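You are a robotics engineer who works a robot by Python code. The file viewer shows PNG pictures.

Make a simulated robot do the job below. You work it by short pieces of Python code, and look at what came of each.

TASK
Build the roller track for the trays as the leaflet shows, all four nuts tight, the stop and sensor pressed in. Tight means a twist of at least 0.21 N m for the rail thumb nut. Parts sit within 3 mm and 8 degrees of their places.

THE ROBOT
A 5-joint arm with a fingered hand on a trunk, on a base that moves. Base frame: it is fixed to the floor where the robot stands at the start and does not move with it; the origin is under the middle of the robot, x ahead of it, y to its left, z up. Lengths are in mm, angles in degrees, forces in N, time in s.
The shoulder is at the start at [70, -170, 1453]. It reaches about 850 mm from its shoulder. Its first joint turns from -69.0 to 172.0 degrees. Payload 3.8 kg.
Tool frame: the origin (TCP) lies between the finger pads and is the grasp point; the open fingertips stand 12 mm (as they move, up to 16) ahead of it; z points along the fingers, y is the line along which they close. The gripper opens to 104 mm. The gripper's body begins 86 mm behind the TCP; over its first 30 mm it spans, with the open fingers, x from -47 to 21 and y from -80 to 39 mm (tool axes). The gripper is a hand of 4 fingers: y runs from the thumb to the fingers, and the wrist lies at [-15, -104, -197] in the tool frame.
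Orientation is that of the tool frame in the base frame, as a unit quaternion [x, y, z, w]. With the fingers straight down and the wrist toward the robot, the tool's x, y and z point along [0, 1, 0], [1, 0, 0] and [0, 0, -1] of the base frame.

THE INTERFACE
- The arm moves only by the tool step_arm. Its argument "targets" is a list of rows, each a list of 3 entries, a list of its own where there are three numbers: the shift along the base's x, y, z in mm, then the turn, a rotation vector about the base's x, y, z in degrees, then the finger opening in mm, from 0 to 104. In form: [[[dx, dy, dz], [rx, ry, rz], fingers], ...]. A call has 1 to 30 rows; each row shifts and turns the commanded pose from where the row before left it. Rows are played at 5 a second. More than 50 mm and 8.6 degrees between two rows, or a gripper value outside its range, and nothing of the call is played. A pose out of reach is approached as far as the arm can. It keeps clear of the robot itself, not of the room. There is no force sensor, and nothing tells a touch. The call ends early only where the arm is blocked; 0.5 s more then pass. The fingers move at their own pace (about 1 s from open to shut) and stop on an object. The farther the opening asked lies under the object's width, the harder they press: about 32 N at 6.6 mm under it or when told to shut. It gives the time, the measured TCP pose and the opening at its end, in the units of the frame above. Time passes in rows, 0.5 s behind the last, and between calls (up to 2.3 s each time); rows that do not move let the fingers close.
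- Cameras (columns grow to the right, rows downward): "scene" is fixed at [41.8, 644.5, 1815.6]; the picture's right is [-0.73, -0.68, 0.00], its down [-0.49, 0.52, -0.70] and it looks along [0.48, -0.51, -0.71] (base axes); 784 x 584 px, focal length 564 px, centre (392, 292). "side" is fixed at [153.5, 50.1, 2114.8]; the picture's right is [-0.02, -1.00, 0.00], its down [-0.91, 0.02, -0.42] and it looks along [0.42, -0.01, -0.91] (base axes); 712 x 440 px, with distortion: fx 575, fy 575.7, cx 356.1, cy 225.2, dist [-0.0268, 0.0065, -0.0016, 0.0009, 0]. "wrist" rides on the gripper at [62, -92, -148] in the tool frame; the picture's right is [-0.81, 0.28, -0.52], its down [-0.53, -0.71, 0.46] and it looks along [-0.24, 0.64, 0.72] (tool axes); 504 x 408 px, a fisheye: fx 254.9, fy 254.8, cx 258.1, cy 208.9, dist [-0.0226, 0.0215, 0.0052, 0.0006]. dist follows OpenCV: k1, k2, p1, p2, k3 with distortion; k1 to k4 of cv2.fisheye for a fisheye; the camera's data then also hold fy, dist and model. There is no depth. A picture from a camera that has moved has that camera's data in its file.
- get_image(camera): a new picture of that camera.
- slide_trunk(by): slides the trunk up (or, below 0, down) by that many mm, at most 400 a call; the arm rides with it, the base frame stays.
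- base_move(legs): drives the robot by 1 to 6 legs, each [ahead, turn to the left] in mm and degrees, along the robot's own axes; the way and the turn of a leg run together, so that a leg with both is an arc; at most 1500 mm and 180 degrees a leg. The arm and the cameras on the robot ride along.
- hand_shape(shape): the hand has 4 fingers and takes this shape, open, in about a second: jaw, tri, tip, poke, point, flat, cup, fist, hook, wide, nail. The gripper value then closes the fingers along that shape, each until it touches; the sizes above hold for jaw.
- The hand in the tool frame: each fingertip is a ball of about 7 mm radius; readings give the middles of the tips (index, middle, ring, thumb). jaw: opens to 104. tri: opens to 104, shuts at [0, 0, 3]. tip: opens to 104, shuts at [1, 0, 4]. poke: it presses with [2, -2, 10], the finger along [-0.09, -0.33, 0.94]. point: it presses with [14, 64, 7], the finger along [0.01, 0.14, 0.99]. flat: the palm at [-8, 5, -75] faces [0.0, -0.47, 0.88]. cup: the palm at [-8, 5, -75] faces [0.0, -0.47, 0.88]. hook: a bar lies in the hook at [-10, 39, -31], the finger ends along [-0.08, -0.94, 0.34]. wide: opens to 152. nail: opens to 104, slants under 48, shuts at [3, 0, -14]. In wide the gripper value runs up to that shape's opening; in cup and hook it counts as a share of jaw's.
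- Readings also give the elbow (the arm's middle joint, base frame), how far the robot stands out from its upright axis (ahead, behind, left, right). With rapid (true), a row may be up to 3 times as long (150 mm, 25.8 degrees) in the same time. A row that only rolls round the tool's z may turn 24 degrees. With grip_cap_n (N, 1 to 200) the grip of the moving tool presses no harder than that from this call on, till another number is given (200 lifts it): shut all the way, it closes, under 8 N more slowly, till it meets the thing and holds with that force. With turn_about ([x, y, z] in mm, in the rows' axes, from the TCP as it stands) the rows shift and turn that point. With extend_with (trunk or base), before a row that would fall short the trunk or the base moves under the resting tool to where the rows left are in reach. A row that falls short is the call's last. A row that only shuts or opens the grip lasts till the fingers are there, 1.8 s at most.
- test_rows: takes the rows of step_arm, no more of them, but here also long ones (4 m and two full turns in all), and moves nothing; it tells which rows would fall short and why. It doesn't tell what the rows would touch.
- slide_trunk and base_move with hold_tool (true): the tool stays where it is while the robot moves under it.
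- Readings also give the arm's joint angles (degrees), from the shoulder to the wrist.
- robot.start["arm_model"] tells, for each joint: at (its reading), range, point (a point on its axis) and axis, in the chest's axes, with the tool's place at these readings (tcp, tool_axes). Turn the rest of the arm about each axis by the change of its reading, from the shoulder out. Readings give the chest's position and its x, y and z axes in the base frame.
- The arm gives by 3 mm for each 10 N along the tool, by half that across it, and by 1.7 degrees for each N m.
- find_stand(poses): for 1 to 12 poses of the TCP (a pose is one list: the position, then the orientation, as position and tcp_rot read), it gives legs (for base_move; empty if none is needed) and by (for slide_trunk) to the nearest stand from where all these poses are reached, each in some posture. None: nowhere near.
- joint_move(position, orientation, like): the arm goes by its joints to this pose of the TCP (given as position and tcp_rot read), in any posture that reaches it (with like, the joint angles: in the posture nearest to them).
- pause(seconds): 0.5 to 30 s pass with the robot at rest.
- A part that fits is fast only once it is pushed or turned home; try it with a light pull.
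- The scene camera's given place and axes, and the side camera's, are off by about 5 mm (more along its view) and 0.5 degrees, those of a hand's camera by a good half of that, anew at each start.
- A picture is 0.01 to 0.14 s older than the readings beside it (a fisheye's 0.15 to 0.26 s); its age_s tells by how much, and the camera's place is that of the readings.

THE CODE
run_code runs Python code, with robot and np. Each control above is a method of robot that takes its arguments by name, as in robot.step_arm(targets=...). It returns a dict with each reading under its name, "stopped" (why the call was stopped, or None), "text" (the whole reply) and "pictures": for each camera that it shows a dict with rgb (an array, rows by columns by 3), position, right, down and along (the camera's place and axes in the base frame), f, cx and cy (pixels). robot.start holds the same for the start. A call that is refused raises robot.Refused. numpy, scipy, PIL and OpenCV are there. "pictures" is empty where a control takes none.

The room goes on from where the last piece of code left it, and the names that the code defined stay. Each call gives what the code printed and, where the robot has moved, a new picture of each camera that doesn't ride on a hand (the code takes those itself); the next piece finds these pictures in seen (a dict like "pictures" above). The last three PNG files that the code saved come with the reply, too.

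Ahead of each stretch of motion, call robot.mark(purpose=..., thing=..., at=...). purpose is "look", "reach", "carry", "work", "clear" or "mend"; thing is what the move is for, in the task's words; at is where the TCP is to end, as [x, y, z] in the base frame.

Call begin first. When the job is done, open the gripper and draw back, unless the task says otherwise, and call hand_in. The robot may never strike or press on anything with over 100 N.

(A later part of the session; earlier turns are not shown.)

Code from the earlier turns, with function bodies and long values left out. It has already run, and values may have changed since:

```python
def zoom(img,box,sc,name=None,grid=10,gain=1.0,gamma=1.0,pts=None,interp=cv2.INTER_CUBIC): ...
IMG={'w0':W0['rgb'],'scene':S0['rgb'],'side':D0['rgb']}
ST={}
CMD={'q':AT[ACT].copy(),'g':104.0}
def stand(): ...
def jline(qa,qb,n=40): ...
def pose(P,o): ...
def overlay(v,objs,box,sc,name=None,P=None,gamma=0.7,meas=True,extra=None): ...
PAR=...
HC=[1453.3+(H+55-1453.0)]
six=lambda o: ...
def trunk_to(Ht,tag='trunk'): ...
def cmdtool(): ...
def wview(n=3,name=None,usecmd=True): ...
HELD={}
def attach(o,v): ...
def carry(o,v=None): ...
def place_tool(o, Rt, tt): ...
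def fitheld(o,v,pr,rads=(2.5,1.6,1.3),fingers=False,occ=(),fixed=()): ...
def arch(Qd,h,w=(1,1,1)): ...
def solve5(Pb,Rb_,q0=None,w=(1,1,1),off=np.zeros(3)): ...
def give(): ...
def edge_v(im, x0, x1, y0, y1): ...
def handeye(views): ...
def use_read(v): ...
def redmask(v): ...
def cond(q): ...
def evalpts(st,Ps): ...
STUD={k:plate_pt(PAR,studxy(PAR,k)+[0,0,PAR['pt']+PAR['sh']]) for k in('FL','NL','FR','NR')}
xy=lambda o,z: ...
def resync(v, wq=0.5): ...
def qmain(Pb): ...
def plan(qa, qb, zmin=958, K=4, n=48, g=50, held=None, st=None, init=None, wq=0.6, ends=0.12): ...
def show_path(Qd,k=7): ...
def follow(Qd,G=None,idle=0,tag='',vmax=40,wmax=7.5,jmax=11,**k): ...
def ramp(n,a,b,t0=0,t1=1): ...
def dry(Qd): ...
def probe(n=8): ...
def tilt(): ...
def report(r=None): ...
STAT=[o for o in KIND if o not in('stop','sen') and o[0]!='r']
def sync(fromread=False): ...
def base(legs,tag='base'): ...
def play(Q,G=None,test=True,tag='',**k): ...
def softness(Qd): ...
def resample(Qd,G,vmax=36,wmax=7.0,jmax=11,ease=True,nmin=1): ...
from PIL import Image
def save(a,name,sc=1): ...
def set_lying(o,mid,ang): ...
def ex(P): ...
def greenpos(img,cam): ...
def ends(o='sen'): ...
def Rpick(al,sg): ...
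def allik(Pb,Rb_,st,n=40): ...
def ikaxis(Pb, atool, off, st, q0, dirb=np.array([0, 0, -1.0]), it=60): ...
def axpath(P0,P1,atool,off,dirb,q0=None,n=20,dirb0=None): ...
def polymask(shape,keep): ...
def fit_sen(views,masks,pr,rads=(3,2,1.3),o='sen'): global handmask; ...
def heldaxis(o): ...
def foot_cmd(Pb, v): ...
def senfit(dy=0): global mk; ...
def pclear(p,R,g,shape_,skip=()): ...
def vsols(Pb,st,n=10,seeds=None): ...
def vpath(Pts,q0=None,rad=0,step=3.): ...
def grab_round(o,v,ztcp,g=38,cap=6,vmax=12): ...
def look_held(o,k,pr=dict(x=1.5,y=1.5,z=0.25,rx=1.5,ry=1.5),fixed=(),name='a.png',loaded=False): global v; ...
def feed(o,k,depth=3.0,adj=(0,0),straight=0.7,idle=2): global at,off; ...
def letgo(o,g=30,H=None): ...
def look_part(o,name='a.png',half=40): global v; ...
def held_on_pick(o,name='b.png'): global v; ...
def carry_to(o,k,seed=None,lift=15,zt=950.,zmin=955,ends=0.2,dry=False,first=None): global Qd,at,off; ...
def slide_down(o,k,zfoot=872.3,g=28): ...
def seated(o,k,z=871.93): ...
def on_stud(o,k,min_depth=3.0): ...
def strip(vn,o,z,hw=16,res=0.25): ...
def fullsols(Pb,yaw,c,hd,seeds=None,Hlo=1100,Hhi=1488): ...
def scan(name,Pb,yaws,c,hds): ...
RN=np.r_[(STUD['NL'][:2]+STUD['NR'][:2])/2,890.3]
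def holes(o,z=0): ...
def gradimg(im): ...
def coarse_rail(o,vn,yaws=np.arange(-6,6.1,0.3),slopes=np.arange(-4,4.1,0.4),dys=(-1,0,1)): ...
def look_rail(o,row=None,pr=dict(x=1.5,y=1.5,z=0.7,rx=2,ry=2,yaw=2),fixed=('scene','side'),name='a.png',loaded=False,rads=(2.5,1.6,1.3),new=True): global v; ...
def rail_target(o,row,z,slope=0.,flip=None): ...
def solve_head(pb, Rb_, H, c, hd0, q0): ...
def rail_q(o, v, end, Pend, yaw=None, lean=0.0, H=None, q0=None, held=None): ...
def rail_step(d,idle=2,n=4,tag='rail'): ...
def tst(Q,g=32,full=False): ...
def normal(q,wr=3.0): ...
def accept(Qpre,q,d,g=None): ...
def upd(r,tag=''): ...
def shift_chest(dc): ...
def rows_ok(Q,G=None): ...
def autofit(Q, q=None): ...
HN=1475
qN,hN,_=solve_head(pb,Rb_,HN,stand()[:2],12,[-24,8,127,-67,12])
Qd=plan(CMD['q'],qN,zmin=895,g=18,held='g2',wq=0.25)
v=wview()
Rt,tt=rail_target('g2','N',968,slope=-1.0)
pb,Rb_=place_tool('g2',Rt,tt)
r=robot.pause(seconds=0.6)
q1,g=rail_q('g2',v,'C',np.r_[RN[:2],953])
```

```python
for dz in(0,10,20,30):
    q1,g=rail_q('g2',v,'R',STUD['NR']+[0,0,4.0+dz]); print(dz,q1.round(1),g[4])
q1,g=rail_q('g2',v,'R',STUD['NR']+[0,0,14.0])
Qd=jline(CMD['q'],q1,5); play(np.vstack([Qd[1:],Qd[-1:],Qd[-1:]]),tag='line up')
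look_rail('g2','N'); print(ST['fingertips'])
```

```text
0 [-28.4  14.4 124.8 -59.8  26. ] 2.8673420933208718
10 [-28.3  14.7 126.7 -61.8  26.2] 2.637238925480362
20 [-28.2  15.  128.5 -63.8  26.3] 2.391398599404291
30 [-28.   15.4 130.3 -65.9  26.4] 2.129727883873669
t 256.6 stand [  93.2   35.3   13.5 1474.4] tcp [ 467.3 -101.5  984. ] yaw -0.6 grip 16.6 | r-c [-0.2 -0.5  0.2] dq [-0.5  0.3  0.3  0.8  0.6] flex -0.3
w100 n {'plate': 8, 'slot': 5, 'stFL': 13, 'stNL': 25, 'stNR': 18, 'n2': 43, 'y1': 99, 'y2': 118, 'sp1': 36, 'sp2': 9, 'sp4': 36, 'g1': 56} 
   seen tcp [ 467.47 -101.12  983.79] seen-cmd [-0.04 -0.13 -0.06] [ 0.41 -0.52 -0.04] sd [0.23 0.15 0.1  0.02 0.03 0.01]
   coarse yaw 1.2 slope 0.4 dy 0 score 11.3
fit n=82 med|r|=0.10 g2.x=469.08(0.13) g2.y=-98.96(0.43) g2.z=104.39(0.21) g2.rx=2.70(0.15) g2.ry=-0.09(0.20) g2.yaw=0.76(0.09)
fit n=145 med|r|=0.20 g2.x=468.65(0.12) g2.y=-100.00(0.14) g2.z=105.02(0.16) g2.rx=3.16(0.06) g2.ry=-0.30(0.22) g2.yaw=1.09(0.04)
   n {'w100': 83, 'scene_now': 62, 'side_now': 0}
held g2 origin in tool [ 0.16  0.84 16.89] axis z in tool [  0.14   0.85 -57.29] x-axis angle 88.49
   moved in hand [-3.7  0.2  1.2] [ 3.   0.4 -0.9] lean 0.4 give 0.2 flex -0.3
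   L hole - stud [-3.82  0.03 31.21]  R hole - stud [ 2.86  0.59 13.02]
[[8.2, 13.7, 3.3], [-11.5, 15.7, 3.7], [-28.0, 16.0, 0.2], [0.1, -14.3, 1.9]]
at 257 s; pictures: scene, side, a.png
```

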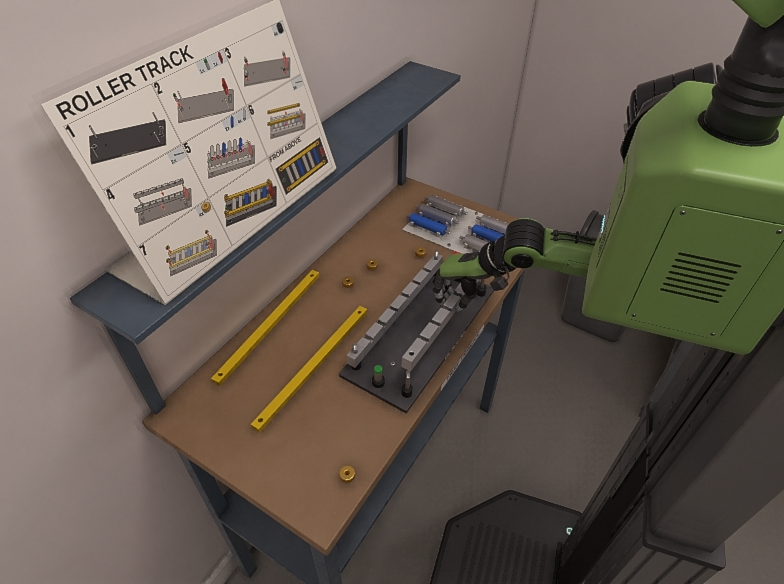

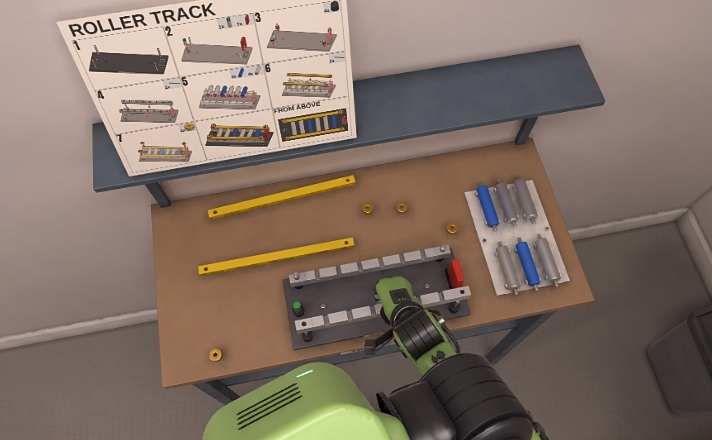

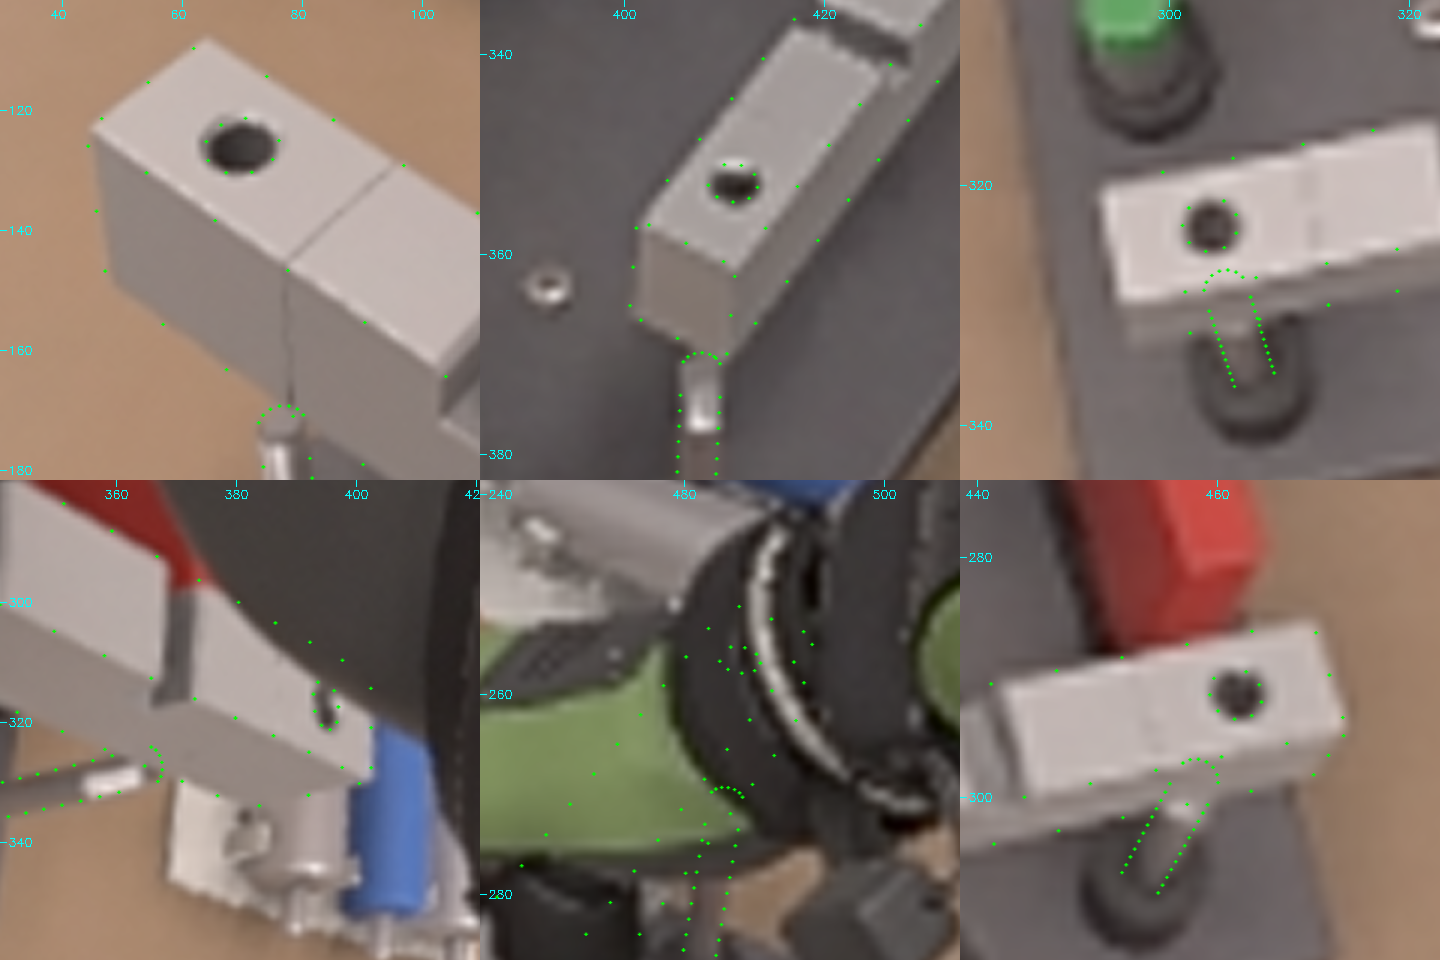

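```python
def rail_shift(o,row,end,dz,idle=2,adj=(0,0),n=4):
    hs=sorted(holes(o),key=lambda h:-h[1]); h=hs[0 if end=='L' else 1]; R_=pose(PAR,o)[0]; ax=R_[:,1]*np.sign(R_[1,1])
    q1,g=rail_q(o,v,end,STUD[row+end]+np.r_[adj,dz],yaw=np.degrees(np.arctan2(-ax[0],ax[1])),lean=np.degrees(R_[2,0])*np.sign(R_[1,1])*0.5); print(q1.round(1),'slope %.2f'%g[4])
    Qd=jline(CMD['q'],q1,n); play(np.vstack([Qd[1:]]+[Qd[-1:]]*idle),tag='line up')
rail_shift('g2','N','R',3.0)
look_rail('g2','N'); print(ST['fingertips'])
```

```text
[-28.8  14.4 125.1 -59.8  26.1] slope 3.36
t 257.7 stand [  93.2   35.3   13.5 1474.4] tcp [ 464.3 -102.8  974.4] yaw -0.3 grip 16.6 | r-c [-0.4 -1.1 -0. ] dq [-0.4  0.1  0.3  0.7  0.2] flex -0.3
w101 n {'plate': 39, 'stFL': 15, 'stNL': 16, 'stNR': 15, 'n2': 44, 'y1': 98, 'y2': 118, 'sen': 8, 'sp1': 35, 'sp2': 15, 'sp4': 35, 'g1': 55} 
   seen tcp [ 464.23 -100.77  974.28] seen-cmd [-0.48  0.9  -0.14] [ 0.42 -0.51  0.16] sd [0.22 0.15 0.1  0.02 0.03 0.01]
   coarse yaw -0.0 slope -0.4 dy 0 score 11.2
fit n=82 med|r|=0.13 g2.x=465.53(0.14) g2.y=-98.43(0.43) g2.z=95.18(0.23) g2.rx=2.75(0.16) g2.ry=0.06(0.20) g2.yaw=0.93(0.10)
fit n=139 med|r|=0.13 g2.x=465.33(0.13) g2.y=-99.59(0.14) g2.z=95.54(0.21) g2.rx=3.24(0.08) g2.ry=-0.10(0.19) g2.yaw=1.23(0.05)
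   n {'w101': 78, 'scene_now': 61, 'side_now': 0}
held g2 origin in tool [ 0.15  0.82 16.86] axis z in tool [  0.28   0.85 -57.29] x-axis angle 88.55
   moved in hand [ 0.2  0.  -0.3] [-0.2 -0.   0.4] lean 0.2 give -0.0 flex -0.3
   L hole - stud [-7.54  0.41 21.96]  R hole - stud [-0.06  1.02  3.32]
[[8.2, 13.7, 3.3], [-11.5, 15.7, 3.7], [-28.0, 16.0, 0.2], [0.1, -14.3, 1.9]]
at 258 s; pictures: scene, side, a.png
```

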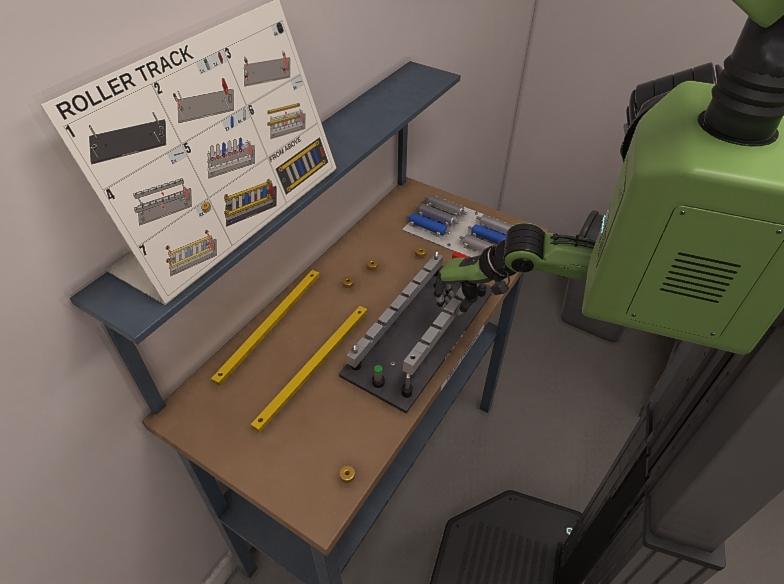

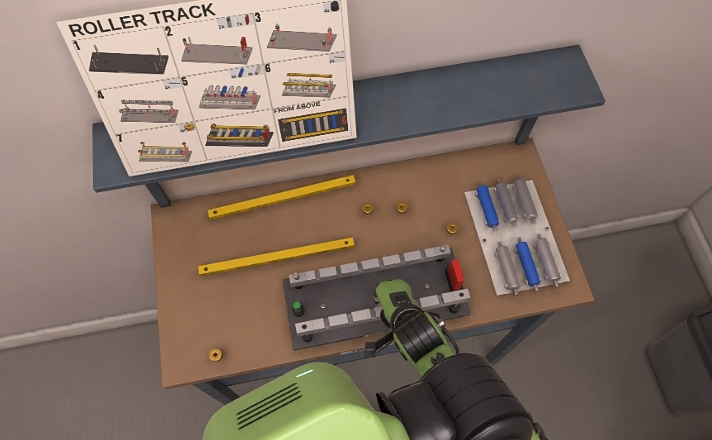

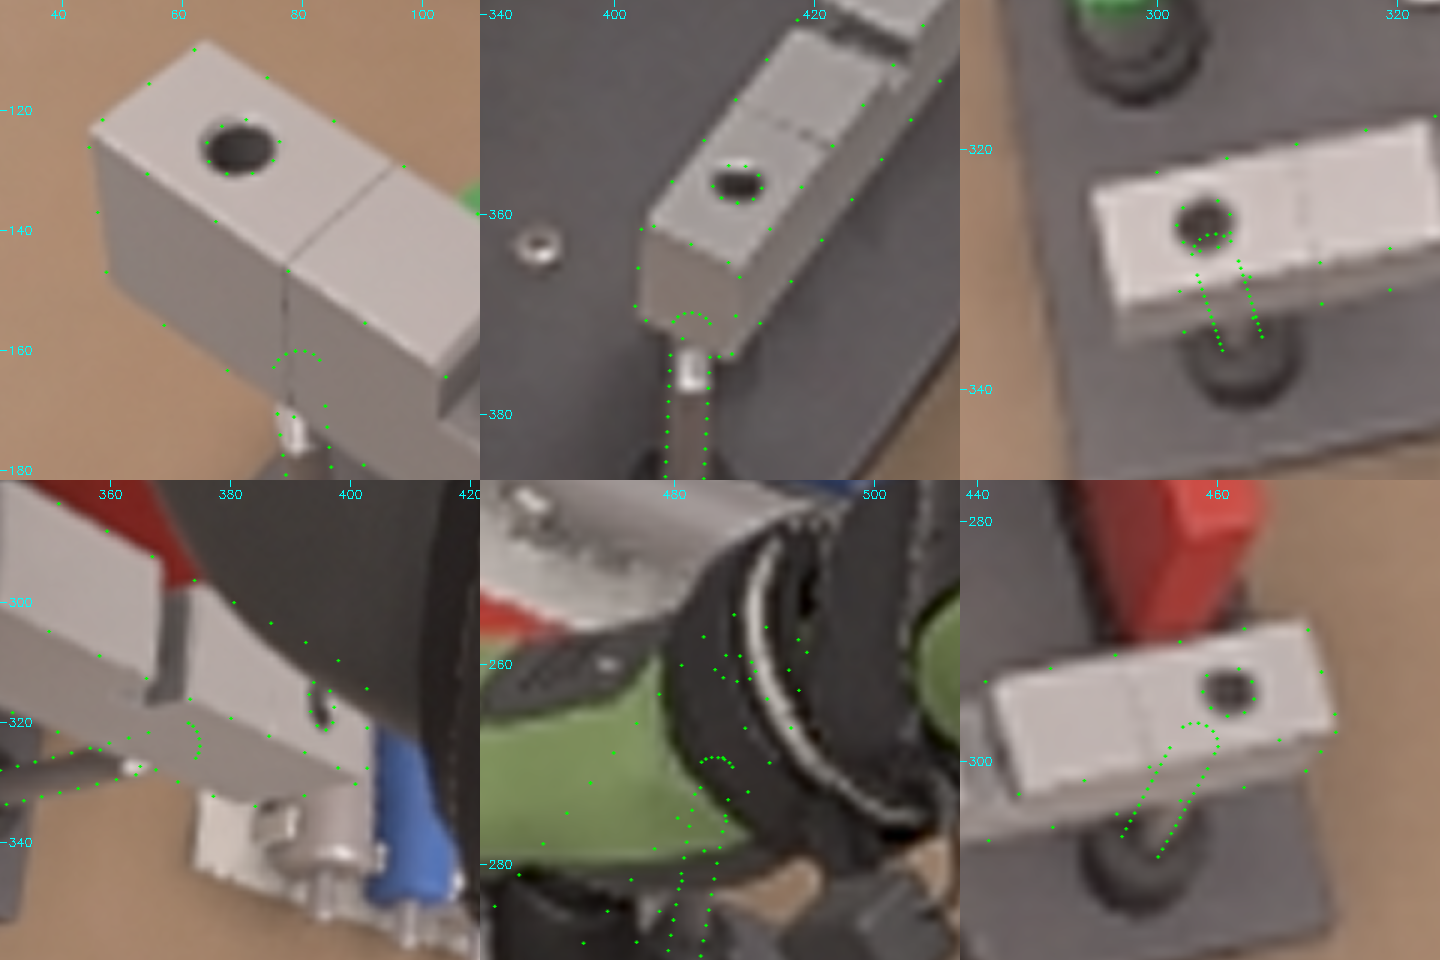

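```python
p,R=cmdtool(); Qs=[solve5(p+np.array(d,float),R,w=(1,1,4))[0] for d in([0,-0.9,-1],[0,-0.9,-3],[0,-0.9,-6.5],[0,-0.9,-10])]
play(np.vstack(Qs+[Qs[-1]]*2),tag='right end on')
look_rail('g2','N',loaded=True); print(ST['fingertips'])
```

```text
t 259.0 stand [  93.2   35.3   13.5 1474.4] tcp [ 464.3 -103.8  963.8] yaw -0.3 grip 16.4 | r-c [-0.4 -1.2 -0.6] dq [-0.5  0.   0.3  0.8  0.1] flex -0.3
w102 n {'plate': 38, 'stFL': 14, 'stNL': 13, 'stNR': 10, 'n2': 44, 'y1': 96, 'y2': 118, 'sen': 17, 'sp1': 37, 'sp2': 15, 'sp4': 36, 'g1': 53} 
   seen tcp [ 464.15 -102.24  963.97] seen-cmd [-0.55  0.33 -0.45] [ 0.47 -0.57  0.3 ] sd [0.22 0.14 0.1  0.02 0.03 0.01]
   coarse yaw -0.6 slope -0.4 dy 0 score 11.1
fit n=84 med|r|=0.09 g2.x=465.54(0.13) g2.y=-99.95(0.43) g2.z=84.69(0.19) g2.rx=2.80(0.16) g2.ry=0.12(0.20) g2.yaw=0.82(0.10)
fit n=141 med|r|=0.11 g2.x=465.60(0.13) g2.y=-100.50(0.15) g2.z=84.62(0.21) g2.rx=3.12(0.08) g2.ry=0.06(0.19) g2.yaw=1.01(0.05)
   n {'w102': 80, 'scene_now': 61, 'side_now': 0}
held g2 origin in tool [ 0.62  1.16 17.5 ] axis z in tool [  0.56   0.99 -57.29] x-axis angle 88.93
   moved in hand [ 1.4  0.6 -1.4] [-0.7  0.4  0.2] lean -0.0 give -0.6 flex -0.3
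   L hole - stud [-6.62 -0.47 10.7 ]  R hole - stud [-0.44  0.07 -7.25]
[[8.2, 13.7, 3.3], [-11.5, 15.7, 3.7], [-28.0, 16.0, 0.2], [0.1, -14.3, 1.9]]
at 259 s; pictures: scene, side, a.png
```

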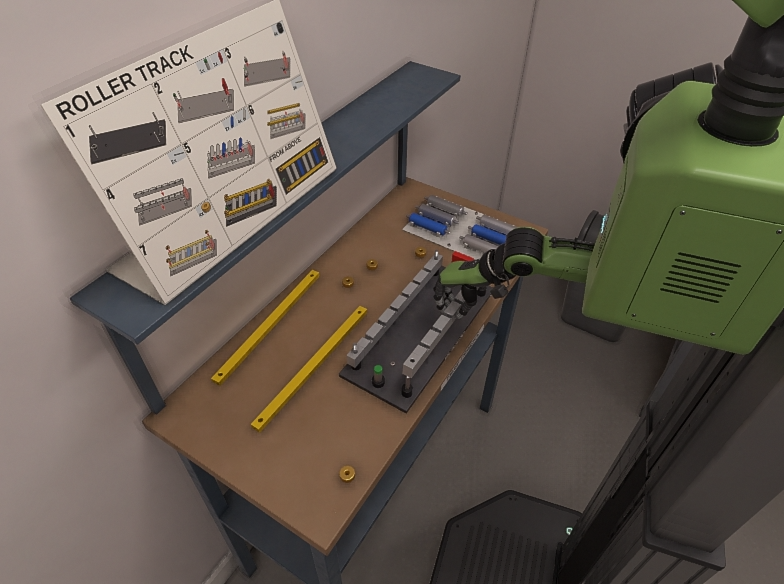

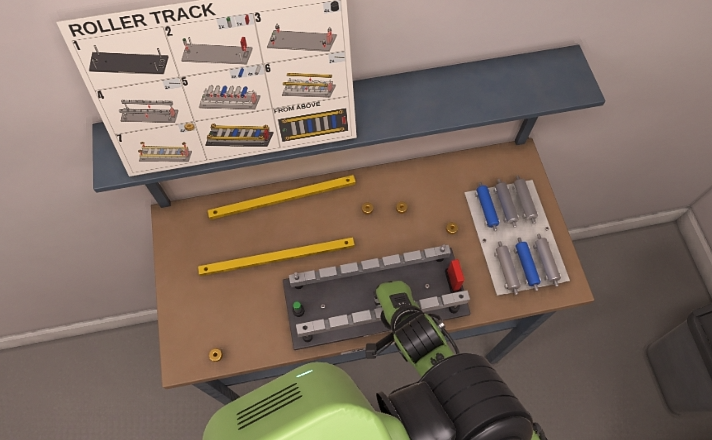

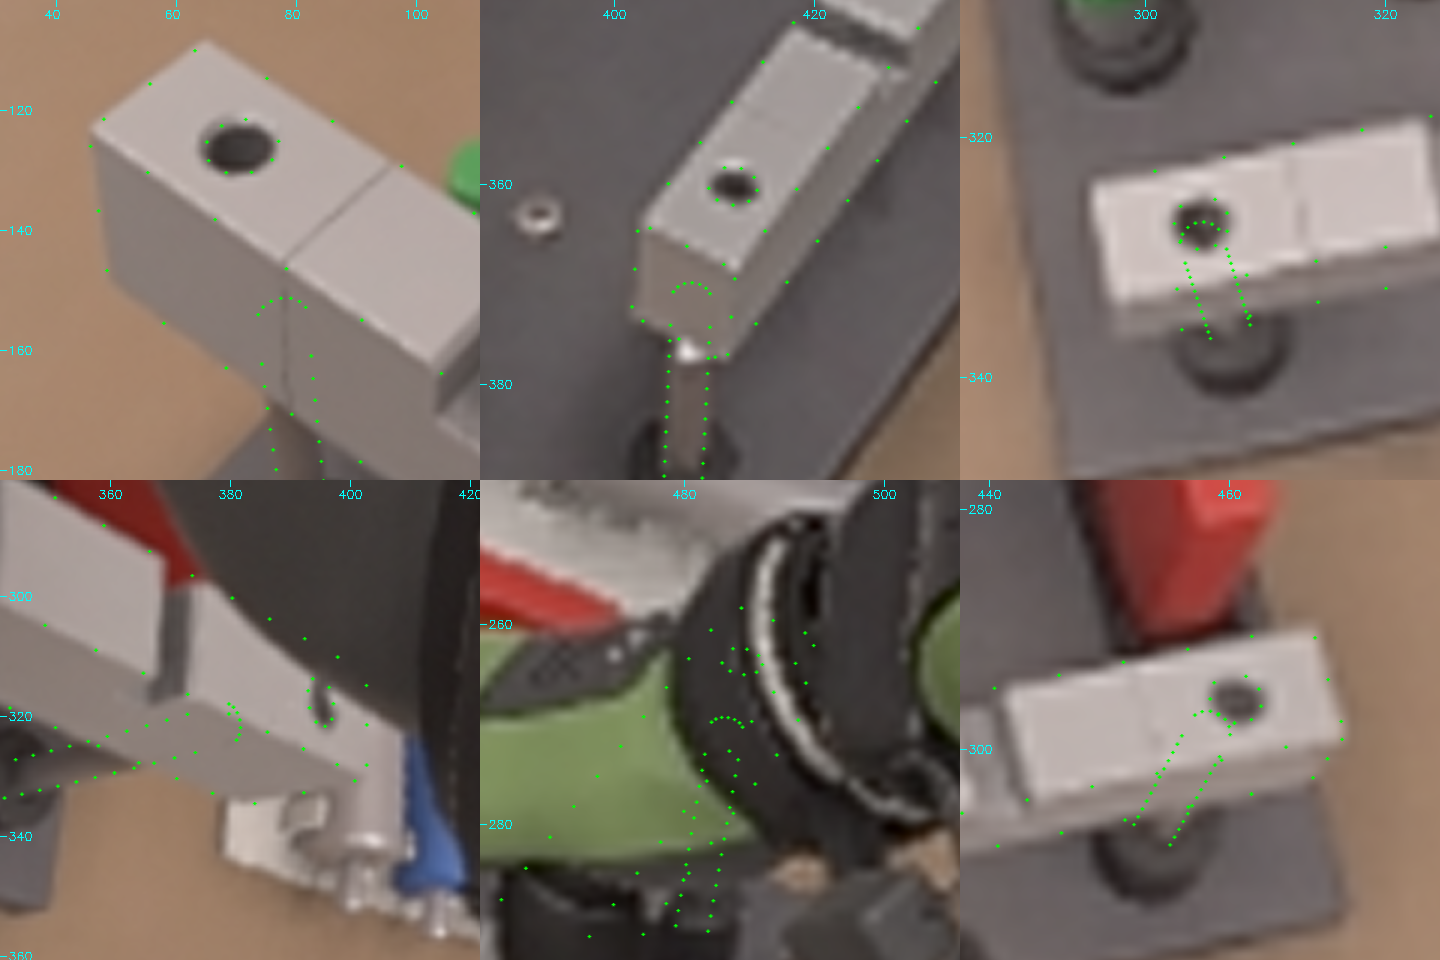

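```python
rail_step([3.6,0.3,-4.5])
look_rail('g2','N',loaded=True); print(ST['fingertips'])
```

```text
turn left over [0.04 0.01 0.  ]
t 260.3 stand [  93.2   35.3   13.5 1474.4] tcp [ 468.3 -102.3  960.4] yaw -0.2 grip 16.5 | r-c [-0.   0.   0.5] dq [-0.4  0.1  0.4  0.6  0.2] flex -0.2
w103 n {'plate': 37, 'slot': 4, 'stFL': 14, 'stNL': 12, 'stNR': 9, 'n2': 43, 'y1': 96, 'y2': 118, 'sen': 15, 'sp1': 36, 'sp2': 16, 'sp4': 33, 'g1': 55} 
   seen tcp [ 467.75 -101.95  959.93] seen-cmd [-0.55  0.32  0.01] [ 0.48 -0.57  0.23] sd [0.22 0.14 0.1  0.02 0.03 0.01]
   coarse yaw -0.9 slope -0.4 dy 0 score 11.1
fit n=82 med|r|=0.10 g2.x=469.30(0.14) g2.y=-99.32(0.43) g2.z=80.31(0.19) g2.rx=2.74(0.16) g2.ry=0.31(0.20) g2.yaw=-0.09(0.10)
fit n=145 med|r|=0.12 g2.x=469.15(0.11) g2.y=-100.20(0.15) g2.z=80.58(0.16) g2.rx=3.08(0.06) g2.ry=0.16(0.19) g2.yaw=0.12(0.04)
   n {'w103': 84, 'scene_now': 61, 'side_now': 0}
held g2 origin in tool [ 0.64  1.1  17.51] axis z in tool [  0.57   1.12 -57.29] x-axis angle 89.75
   moved in hand [ 2.3  0.  -0.1] [-2.4 -0.   0. ] lean -0.2 give 0.5 flex -0.2
   L hole - stud [-0.49 -0.13  6.54]  R hole - stud [  0.53   0.34 -11.18]
[[8.2, 13.7, 3.3], [-10.6, 14.8, 2.5], [-28.0, 16.0, 0.2], [2.1, -14.9, 2.3]]
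at 260 s; pictures: scene, side, a.png
```

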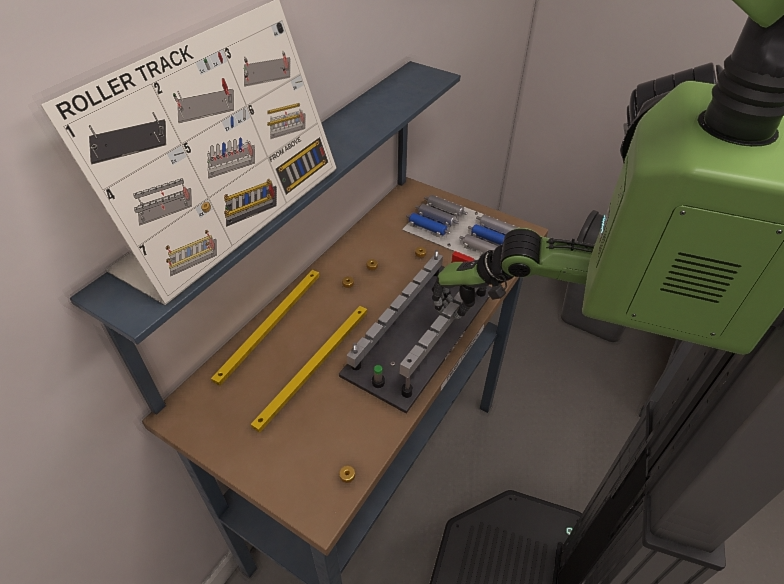

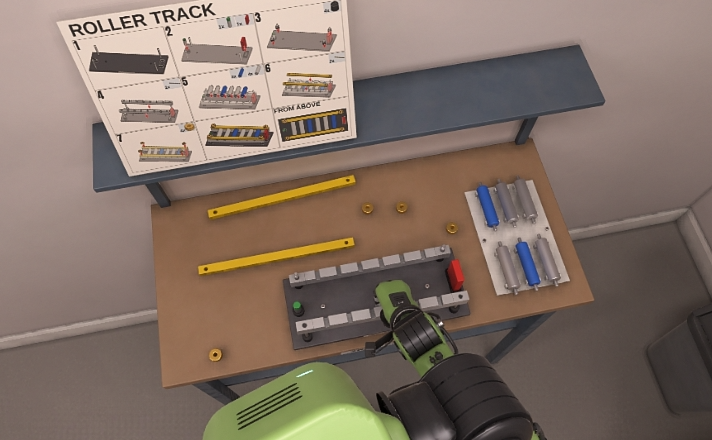

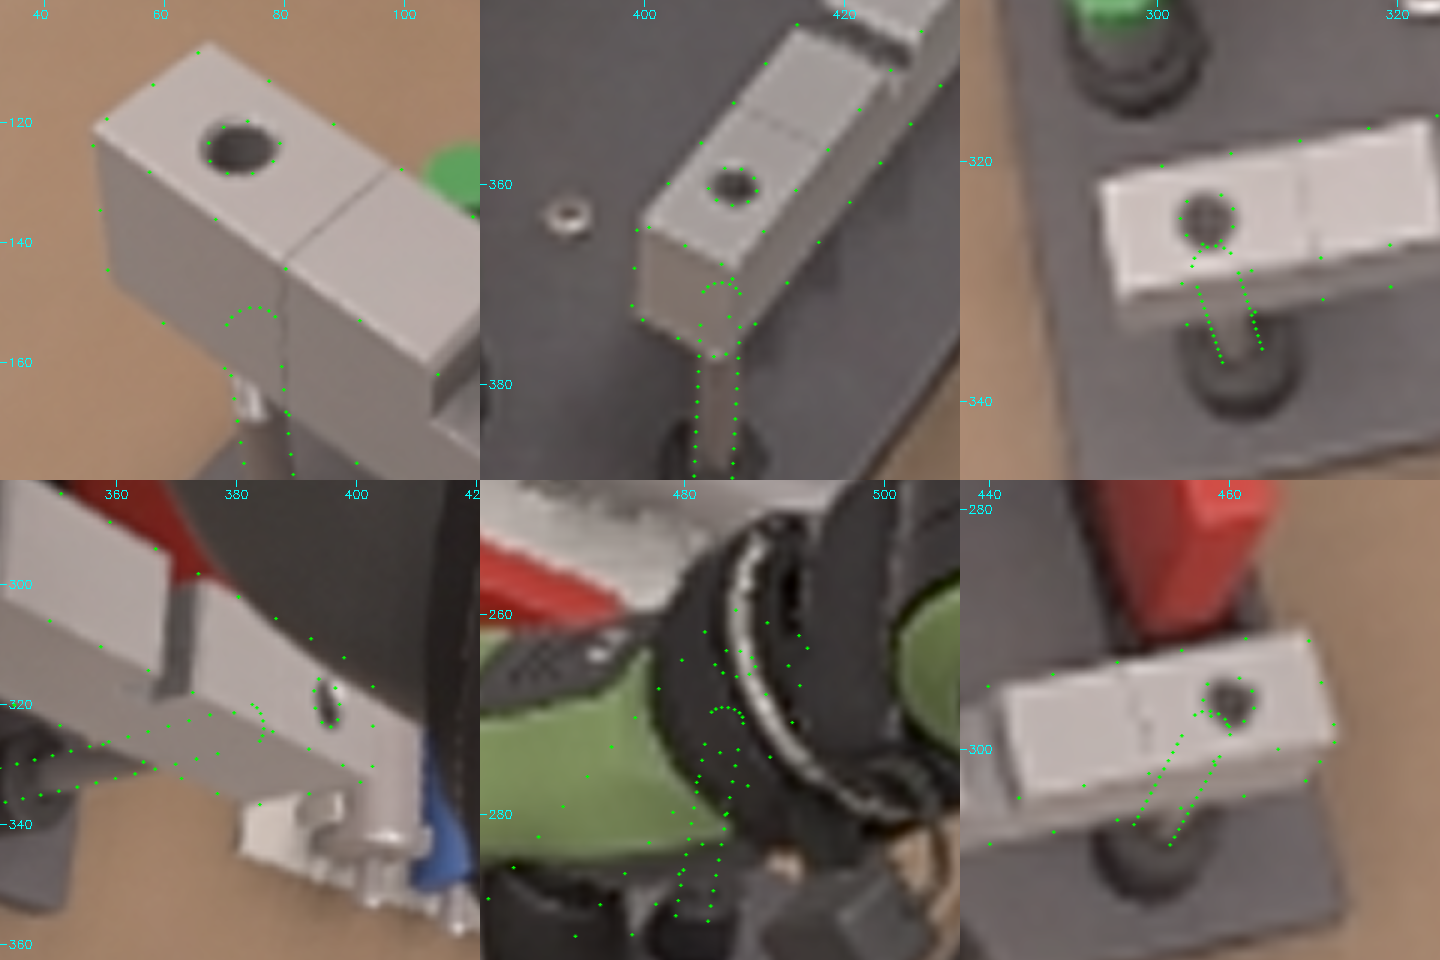

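```python
rail_step([0.2,0.3,-12],n=6)
look_rail('g2','N',loaded=True); print(ST['fingertips'])
```

```text
turn left over [-0.22 -0.06 -0.01]
t 262.2 stand [  93.2   35.3   13.5 1474.4] tcp [ 467.  -101.8  948.9] yaw -0.3 grip 16.8 | r-c [-1.5  0.1  1. ] dq [-0.3  0.   0.3  0.6 -0. ] flex -0.2
w104 n {'plate': 37, 'slot': 4, 'stFL': 13, 'stNL': 11, 'stNR': 4, 'n2': 43, 'y1': 80, 'y2': 118, 'sen': 23, 'sp1': 36, 'sp2': 17, 'sp4': 30, 'g1': 54} 
   seen tcp [ 468.38 -101.99  947.33] seen-cmd [-0.13 -0.01 -0.58] [ 0.39 -0.51  0.35] sd [0.21 0.13 0.1  0.02 0.03 0.01]
   coarse yaw -0.3 slope -1.6 dy 0 score 11.4
fit n=83 med|r|=0.10 g2.x=469.64(0.13) g2.y=-99.54(0.47) g2.z=67.90(0.19) g2.rx=1.48(0.16) g2.ry=0.22(0.20) g2.yaw=-0.31(0.10)
fit n=144 med|r|=0.11 g2.x=469.50(0.11) g2.y=-100.28(0.15) g2.z=68.17(0.14) g2.rx=1.76(0.06) g2.ry=0.03(0.19) g2.yaw=-0.13(0.04)
   n {'w104': 82, 'scene_now': 62, 'side_now': 0}
held g2 origin in tool [ 0.57  0.89 17.31] axis z in tool [  1.99   0.81 -57.26] x-axis angle 90.11
   moved in hand [ 0.8  0.1 -3.9] [-1.3 -0.3  4.3] lean -0.0 give 1.0 flex -0.2
   L hole - stud [ 0.56 -0.05 -9.65]  R hole - stud [  0.18   0.1  -19.8 ]
[[7.4, 14.4, 3.8], [-10.6, 14.8, 2.5], [-27.2, 15.8, 0.3], [2.1, -14.9, 2.3]]
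at 262 s; pictures: scene, side, a.png
```

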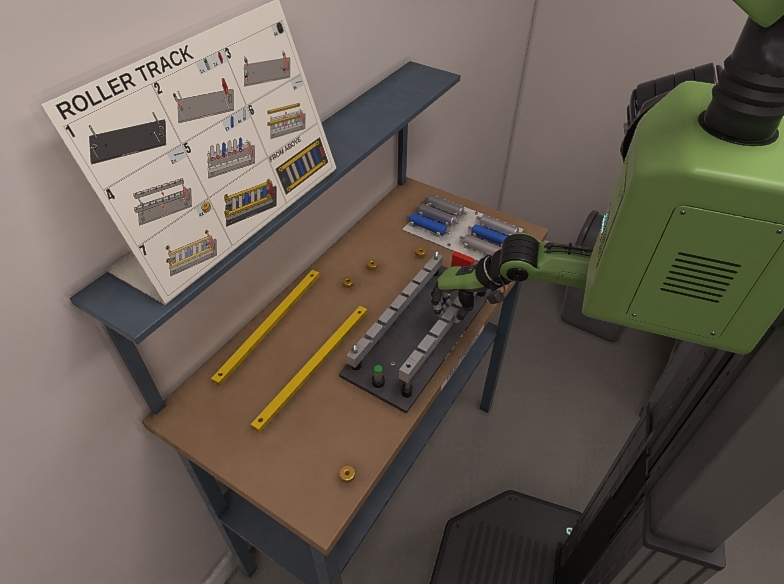

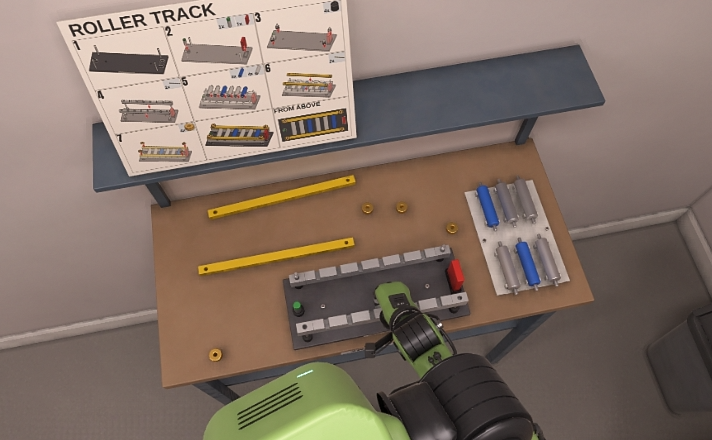

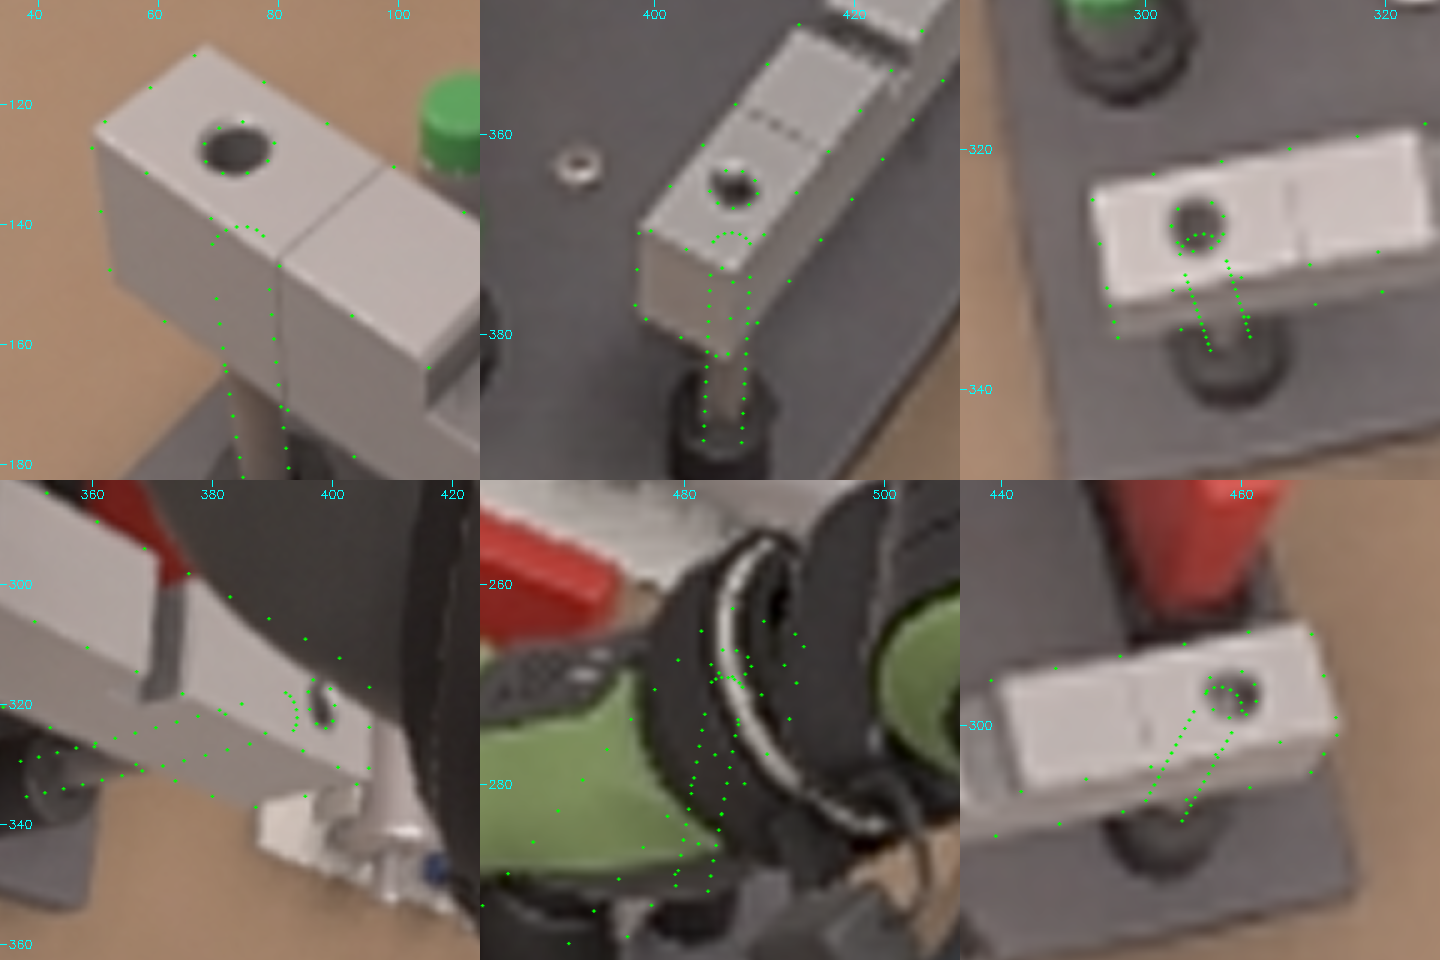

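```python
trunk_to(HC[0]-38.8)
hs=look_rail('g2','N',loaded=True); print(ST['fingertips'],hs)
```

```text
t 263.2 stand [  93.4   35.2   13.5 1435.6] tcp [ 468.1 -100.9  910.7] yaw -0.1 grip 17.0 | r-c [-0.4  1.1  1.6] dq [-0.2 -0.1 -0.1  0.9 -0.1] flex -0.0
w105 n {'plate': 37, 'sock': 21, 'scL': 10, 'stFL': 14, 'stNL': 13, 'n2': 43, 'y1': 68, 'y2': 118, 'sen': 33, 'sp1': 13, 'sp2': 18, 'sp4': 8, 'g1': 53} 
   seen tcp [ 468.42 -101.39  910.61] seen-cmd [-0.09  0.59  1.49] [ 0.36 -0.44  0.34] sd [0.2  0.11 0.12 0.02 0.03 0.02]
   coarse yaw -0.0 slope -2.0 dy 0 score 11.0
fit n=75 med|r|=0.08 g2.x=469.43(0.19) g2.y=-100.10(0.49) g2.z=30.93(0.34) g2.rx=-0.01(0.20) g2.ry=0.48(0.21) g2.yaw=-0.08(0.12)
fit n=136 med|r|=0.10 g2.x=469.41(0.17) g2.y=-100.07(0.16) g2.z=30.99(0.30) g2.rx=0.01(0.11) g2.ry=0.39(0.19) g2.yaw=-0.06(0.07)
   n {'w105': 74, 'scene_now': 62, 'side_now': 0}
held g2 origin in tool [ 0.16  0.77 17.74] axis z in tool [  3.71   1.09 -57.17] x-axis angle 90.06
   moved in hand [-0.3 -0.3 -5.4] [ 0.1 -0.5  4.5] lean -0.4 give 1.6 flex -0.0
   L hole - stud [  0.26   0.23 -51.89]  R hole - stud [  0.29   0.23 -51.94]
[[7.4, 14.4, 3.8], [-10.6, 14.8, 2.5], [-27.1, 15.3, 0.2], [2.1, -14.9, 2.3]] [array([469.57,  64.99, 892.95]), array([ 469.25, -265.14,  892.9 ])]
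at 263 s; pictures: scene, side, a.png
```

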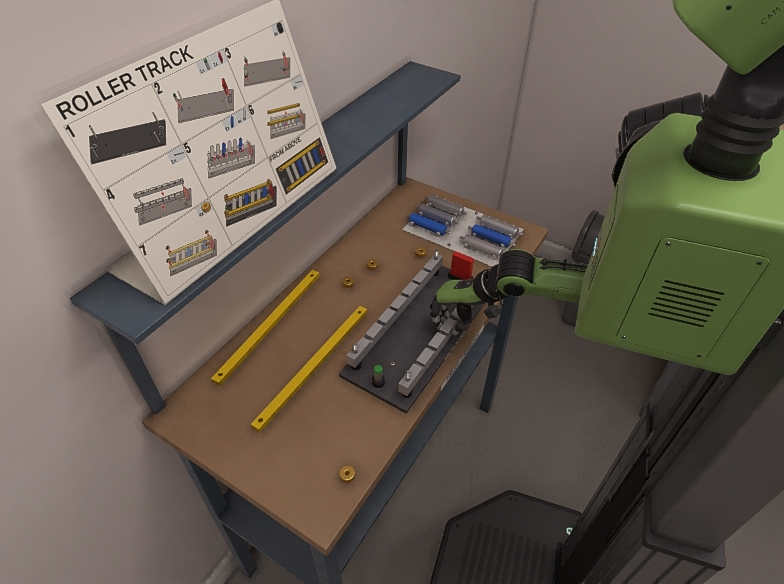

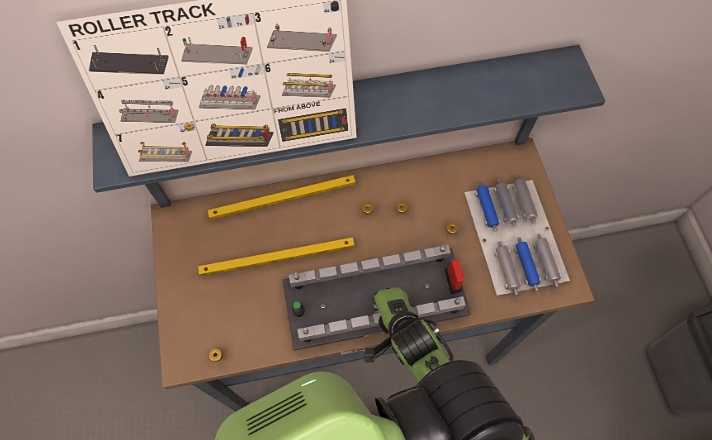

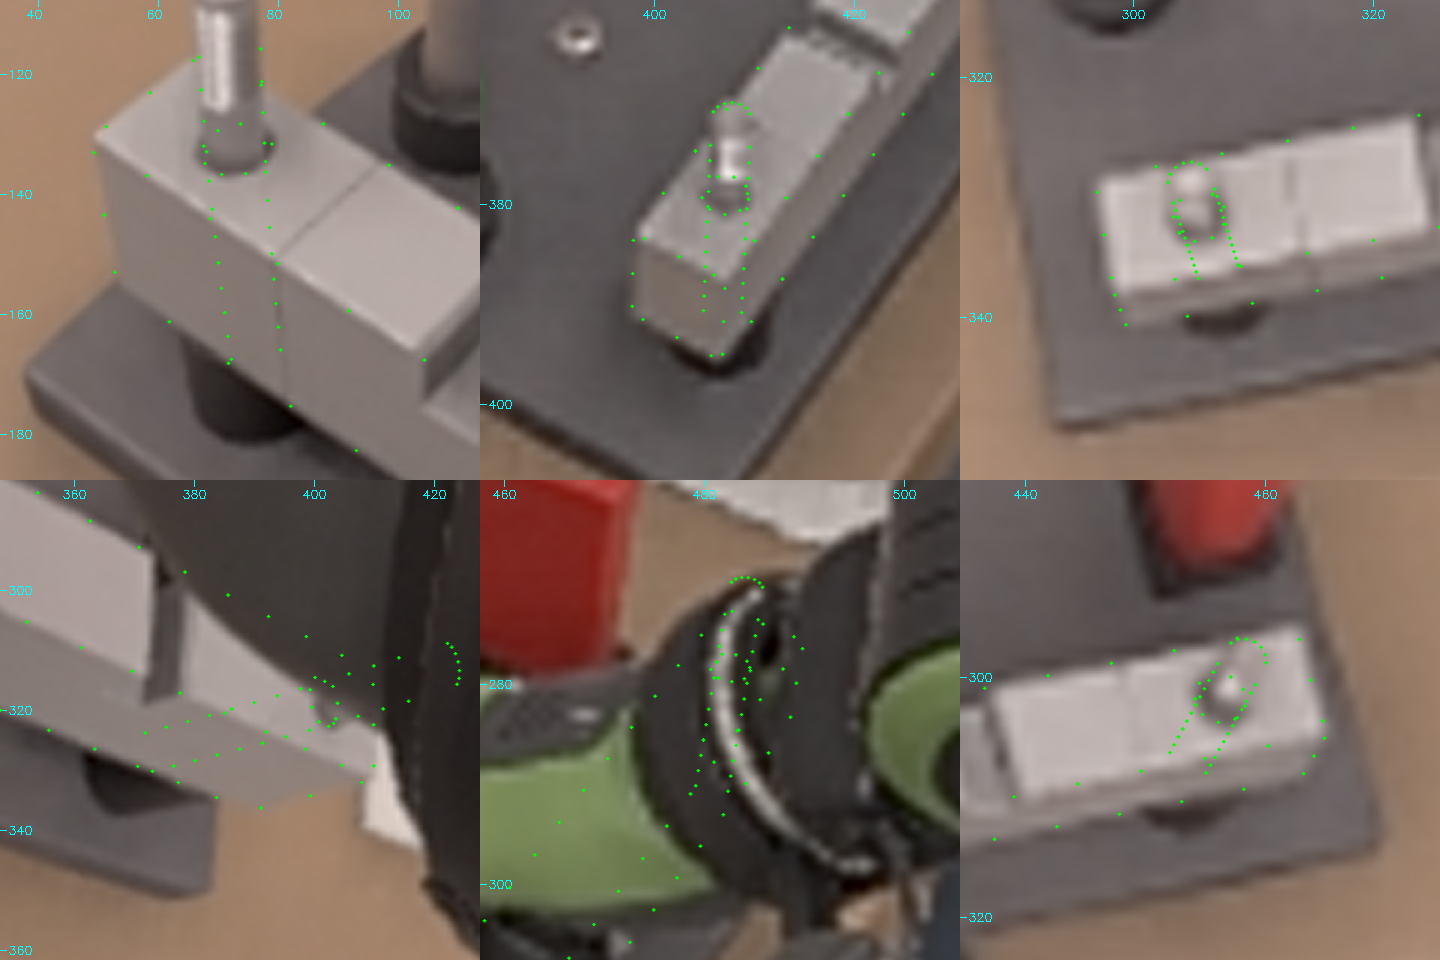

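```python
letgo('grey rail',34); HELD.pop('g2'); STAT.append('g2')
ROL=['rF1','rF2','rF3','rN1','rN2','rN3']
print({o:[round(PAR.get(k,0),2) for k in six(o)] for o in ROL}); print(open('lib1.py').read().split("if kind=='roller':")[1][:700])
im=np.vstack([zoom(IMG['w79'],(50,40,290,210),6,gamma=0.8),]); Image.fromarray(im).save('a.png')
zoom(IMG['w81'],(20,0,260,170),6,'b.png',gamma=0.8)
zoom(IMG['side_free3'],(455,170,580,300),8,'c.png',gamma=0.8)
```

```text
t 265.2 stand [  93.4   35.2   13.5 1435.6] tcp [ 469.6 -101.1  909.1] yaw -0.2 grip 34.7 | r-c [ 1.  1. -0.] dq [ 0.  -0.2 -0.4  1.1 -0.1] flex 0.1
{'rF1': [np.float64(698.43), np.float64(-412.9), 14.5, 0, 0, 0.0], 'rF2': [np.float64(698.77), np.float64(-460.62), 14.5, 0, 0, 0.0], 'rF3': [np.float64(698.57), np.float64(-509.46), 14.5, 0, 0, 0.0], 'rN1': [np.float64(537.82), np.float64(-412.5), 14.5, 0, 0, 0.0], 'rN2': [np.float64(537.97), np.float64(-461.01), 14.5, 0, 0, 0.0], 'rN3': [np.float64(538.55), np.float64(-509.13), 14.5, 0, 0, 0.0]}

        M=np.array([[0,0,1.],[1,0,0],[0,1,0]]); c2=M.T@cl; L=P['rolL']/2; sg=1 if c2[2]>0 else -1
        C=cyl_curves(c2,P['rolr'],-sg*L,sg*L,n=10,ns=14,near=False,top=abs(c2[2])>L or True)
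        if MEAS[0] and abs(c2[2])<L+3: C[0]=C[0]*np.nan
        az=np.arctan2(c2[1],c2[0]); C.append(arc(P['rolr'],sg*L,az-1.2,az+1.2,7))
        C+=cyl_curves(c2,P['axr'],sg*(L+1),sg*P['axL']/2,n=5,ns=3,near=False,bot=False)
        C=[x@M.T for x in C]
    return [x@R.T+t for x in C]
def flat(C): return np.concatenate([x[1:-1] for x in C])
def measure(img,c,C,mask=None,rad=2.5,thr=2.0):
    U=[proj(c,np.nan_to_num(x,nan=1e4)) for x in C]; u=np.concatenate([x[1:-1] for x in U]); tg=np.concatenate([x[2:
at 265 s; pictures: scene, side, a.png, b.png, c.png
```

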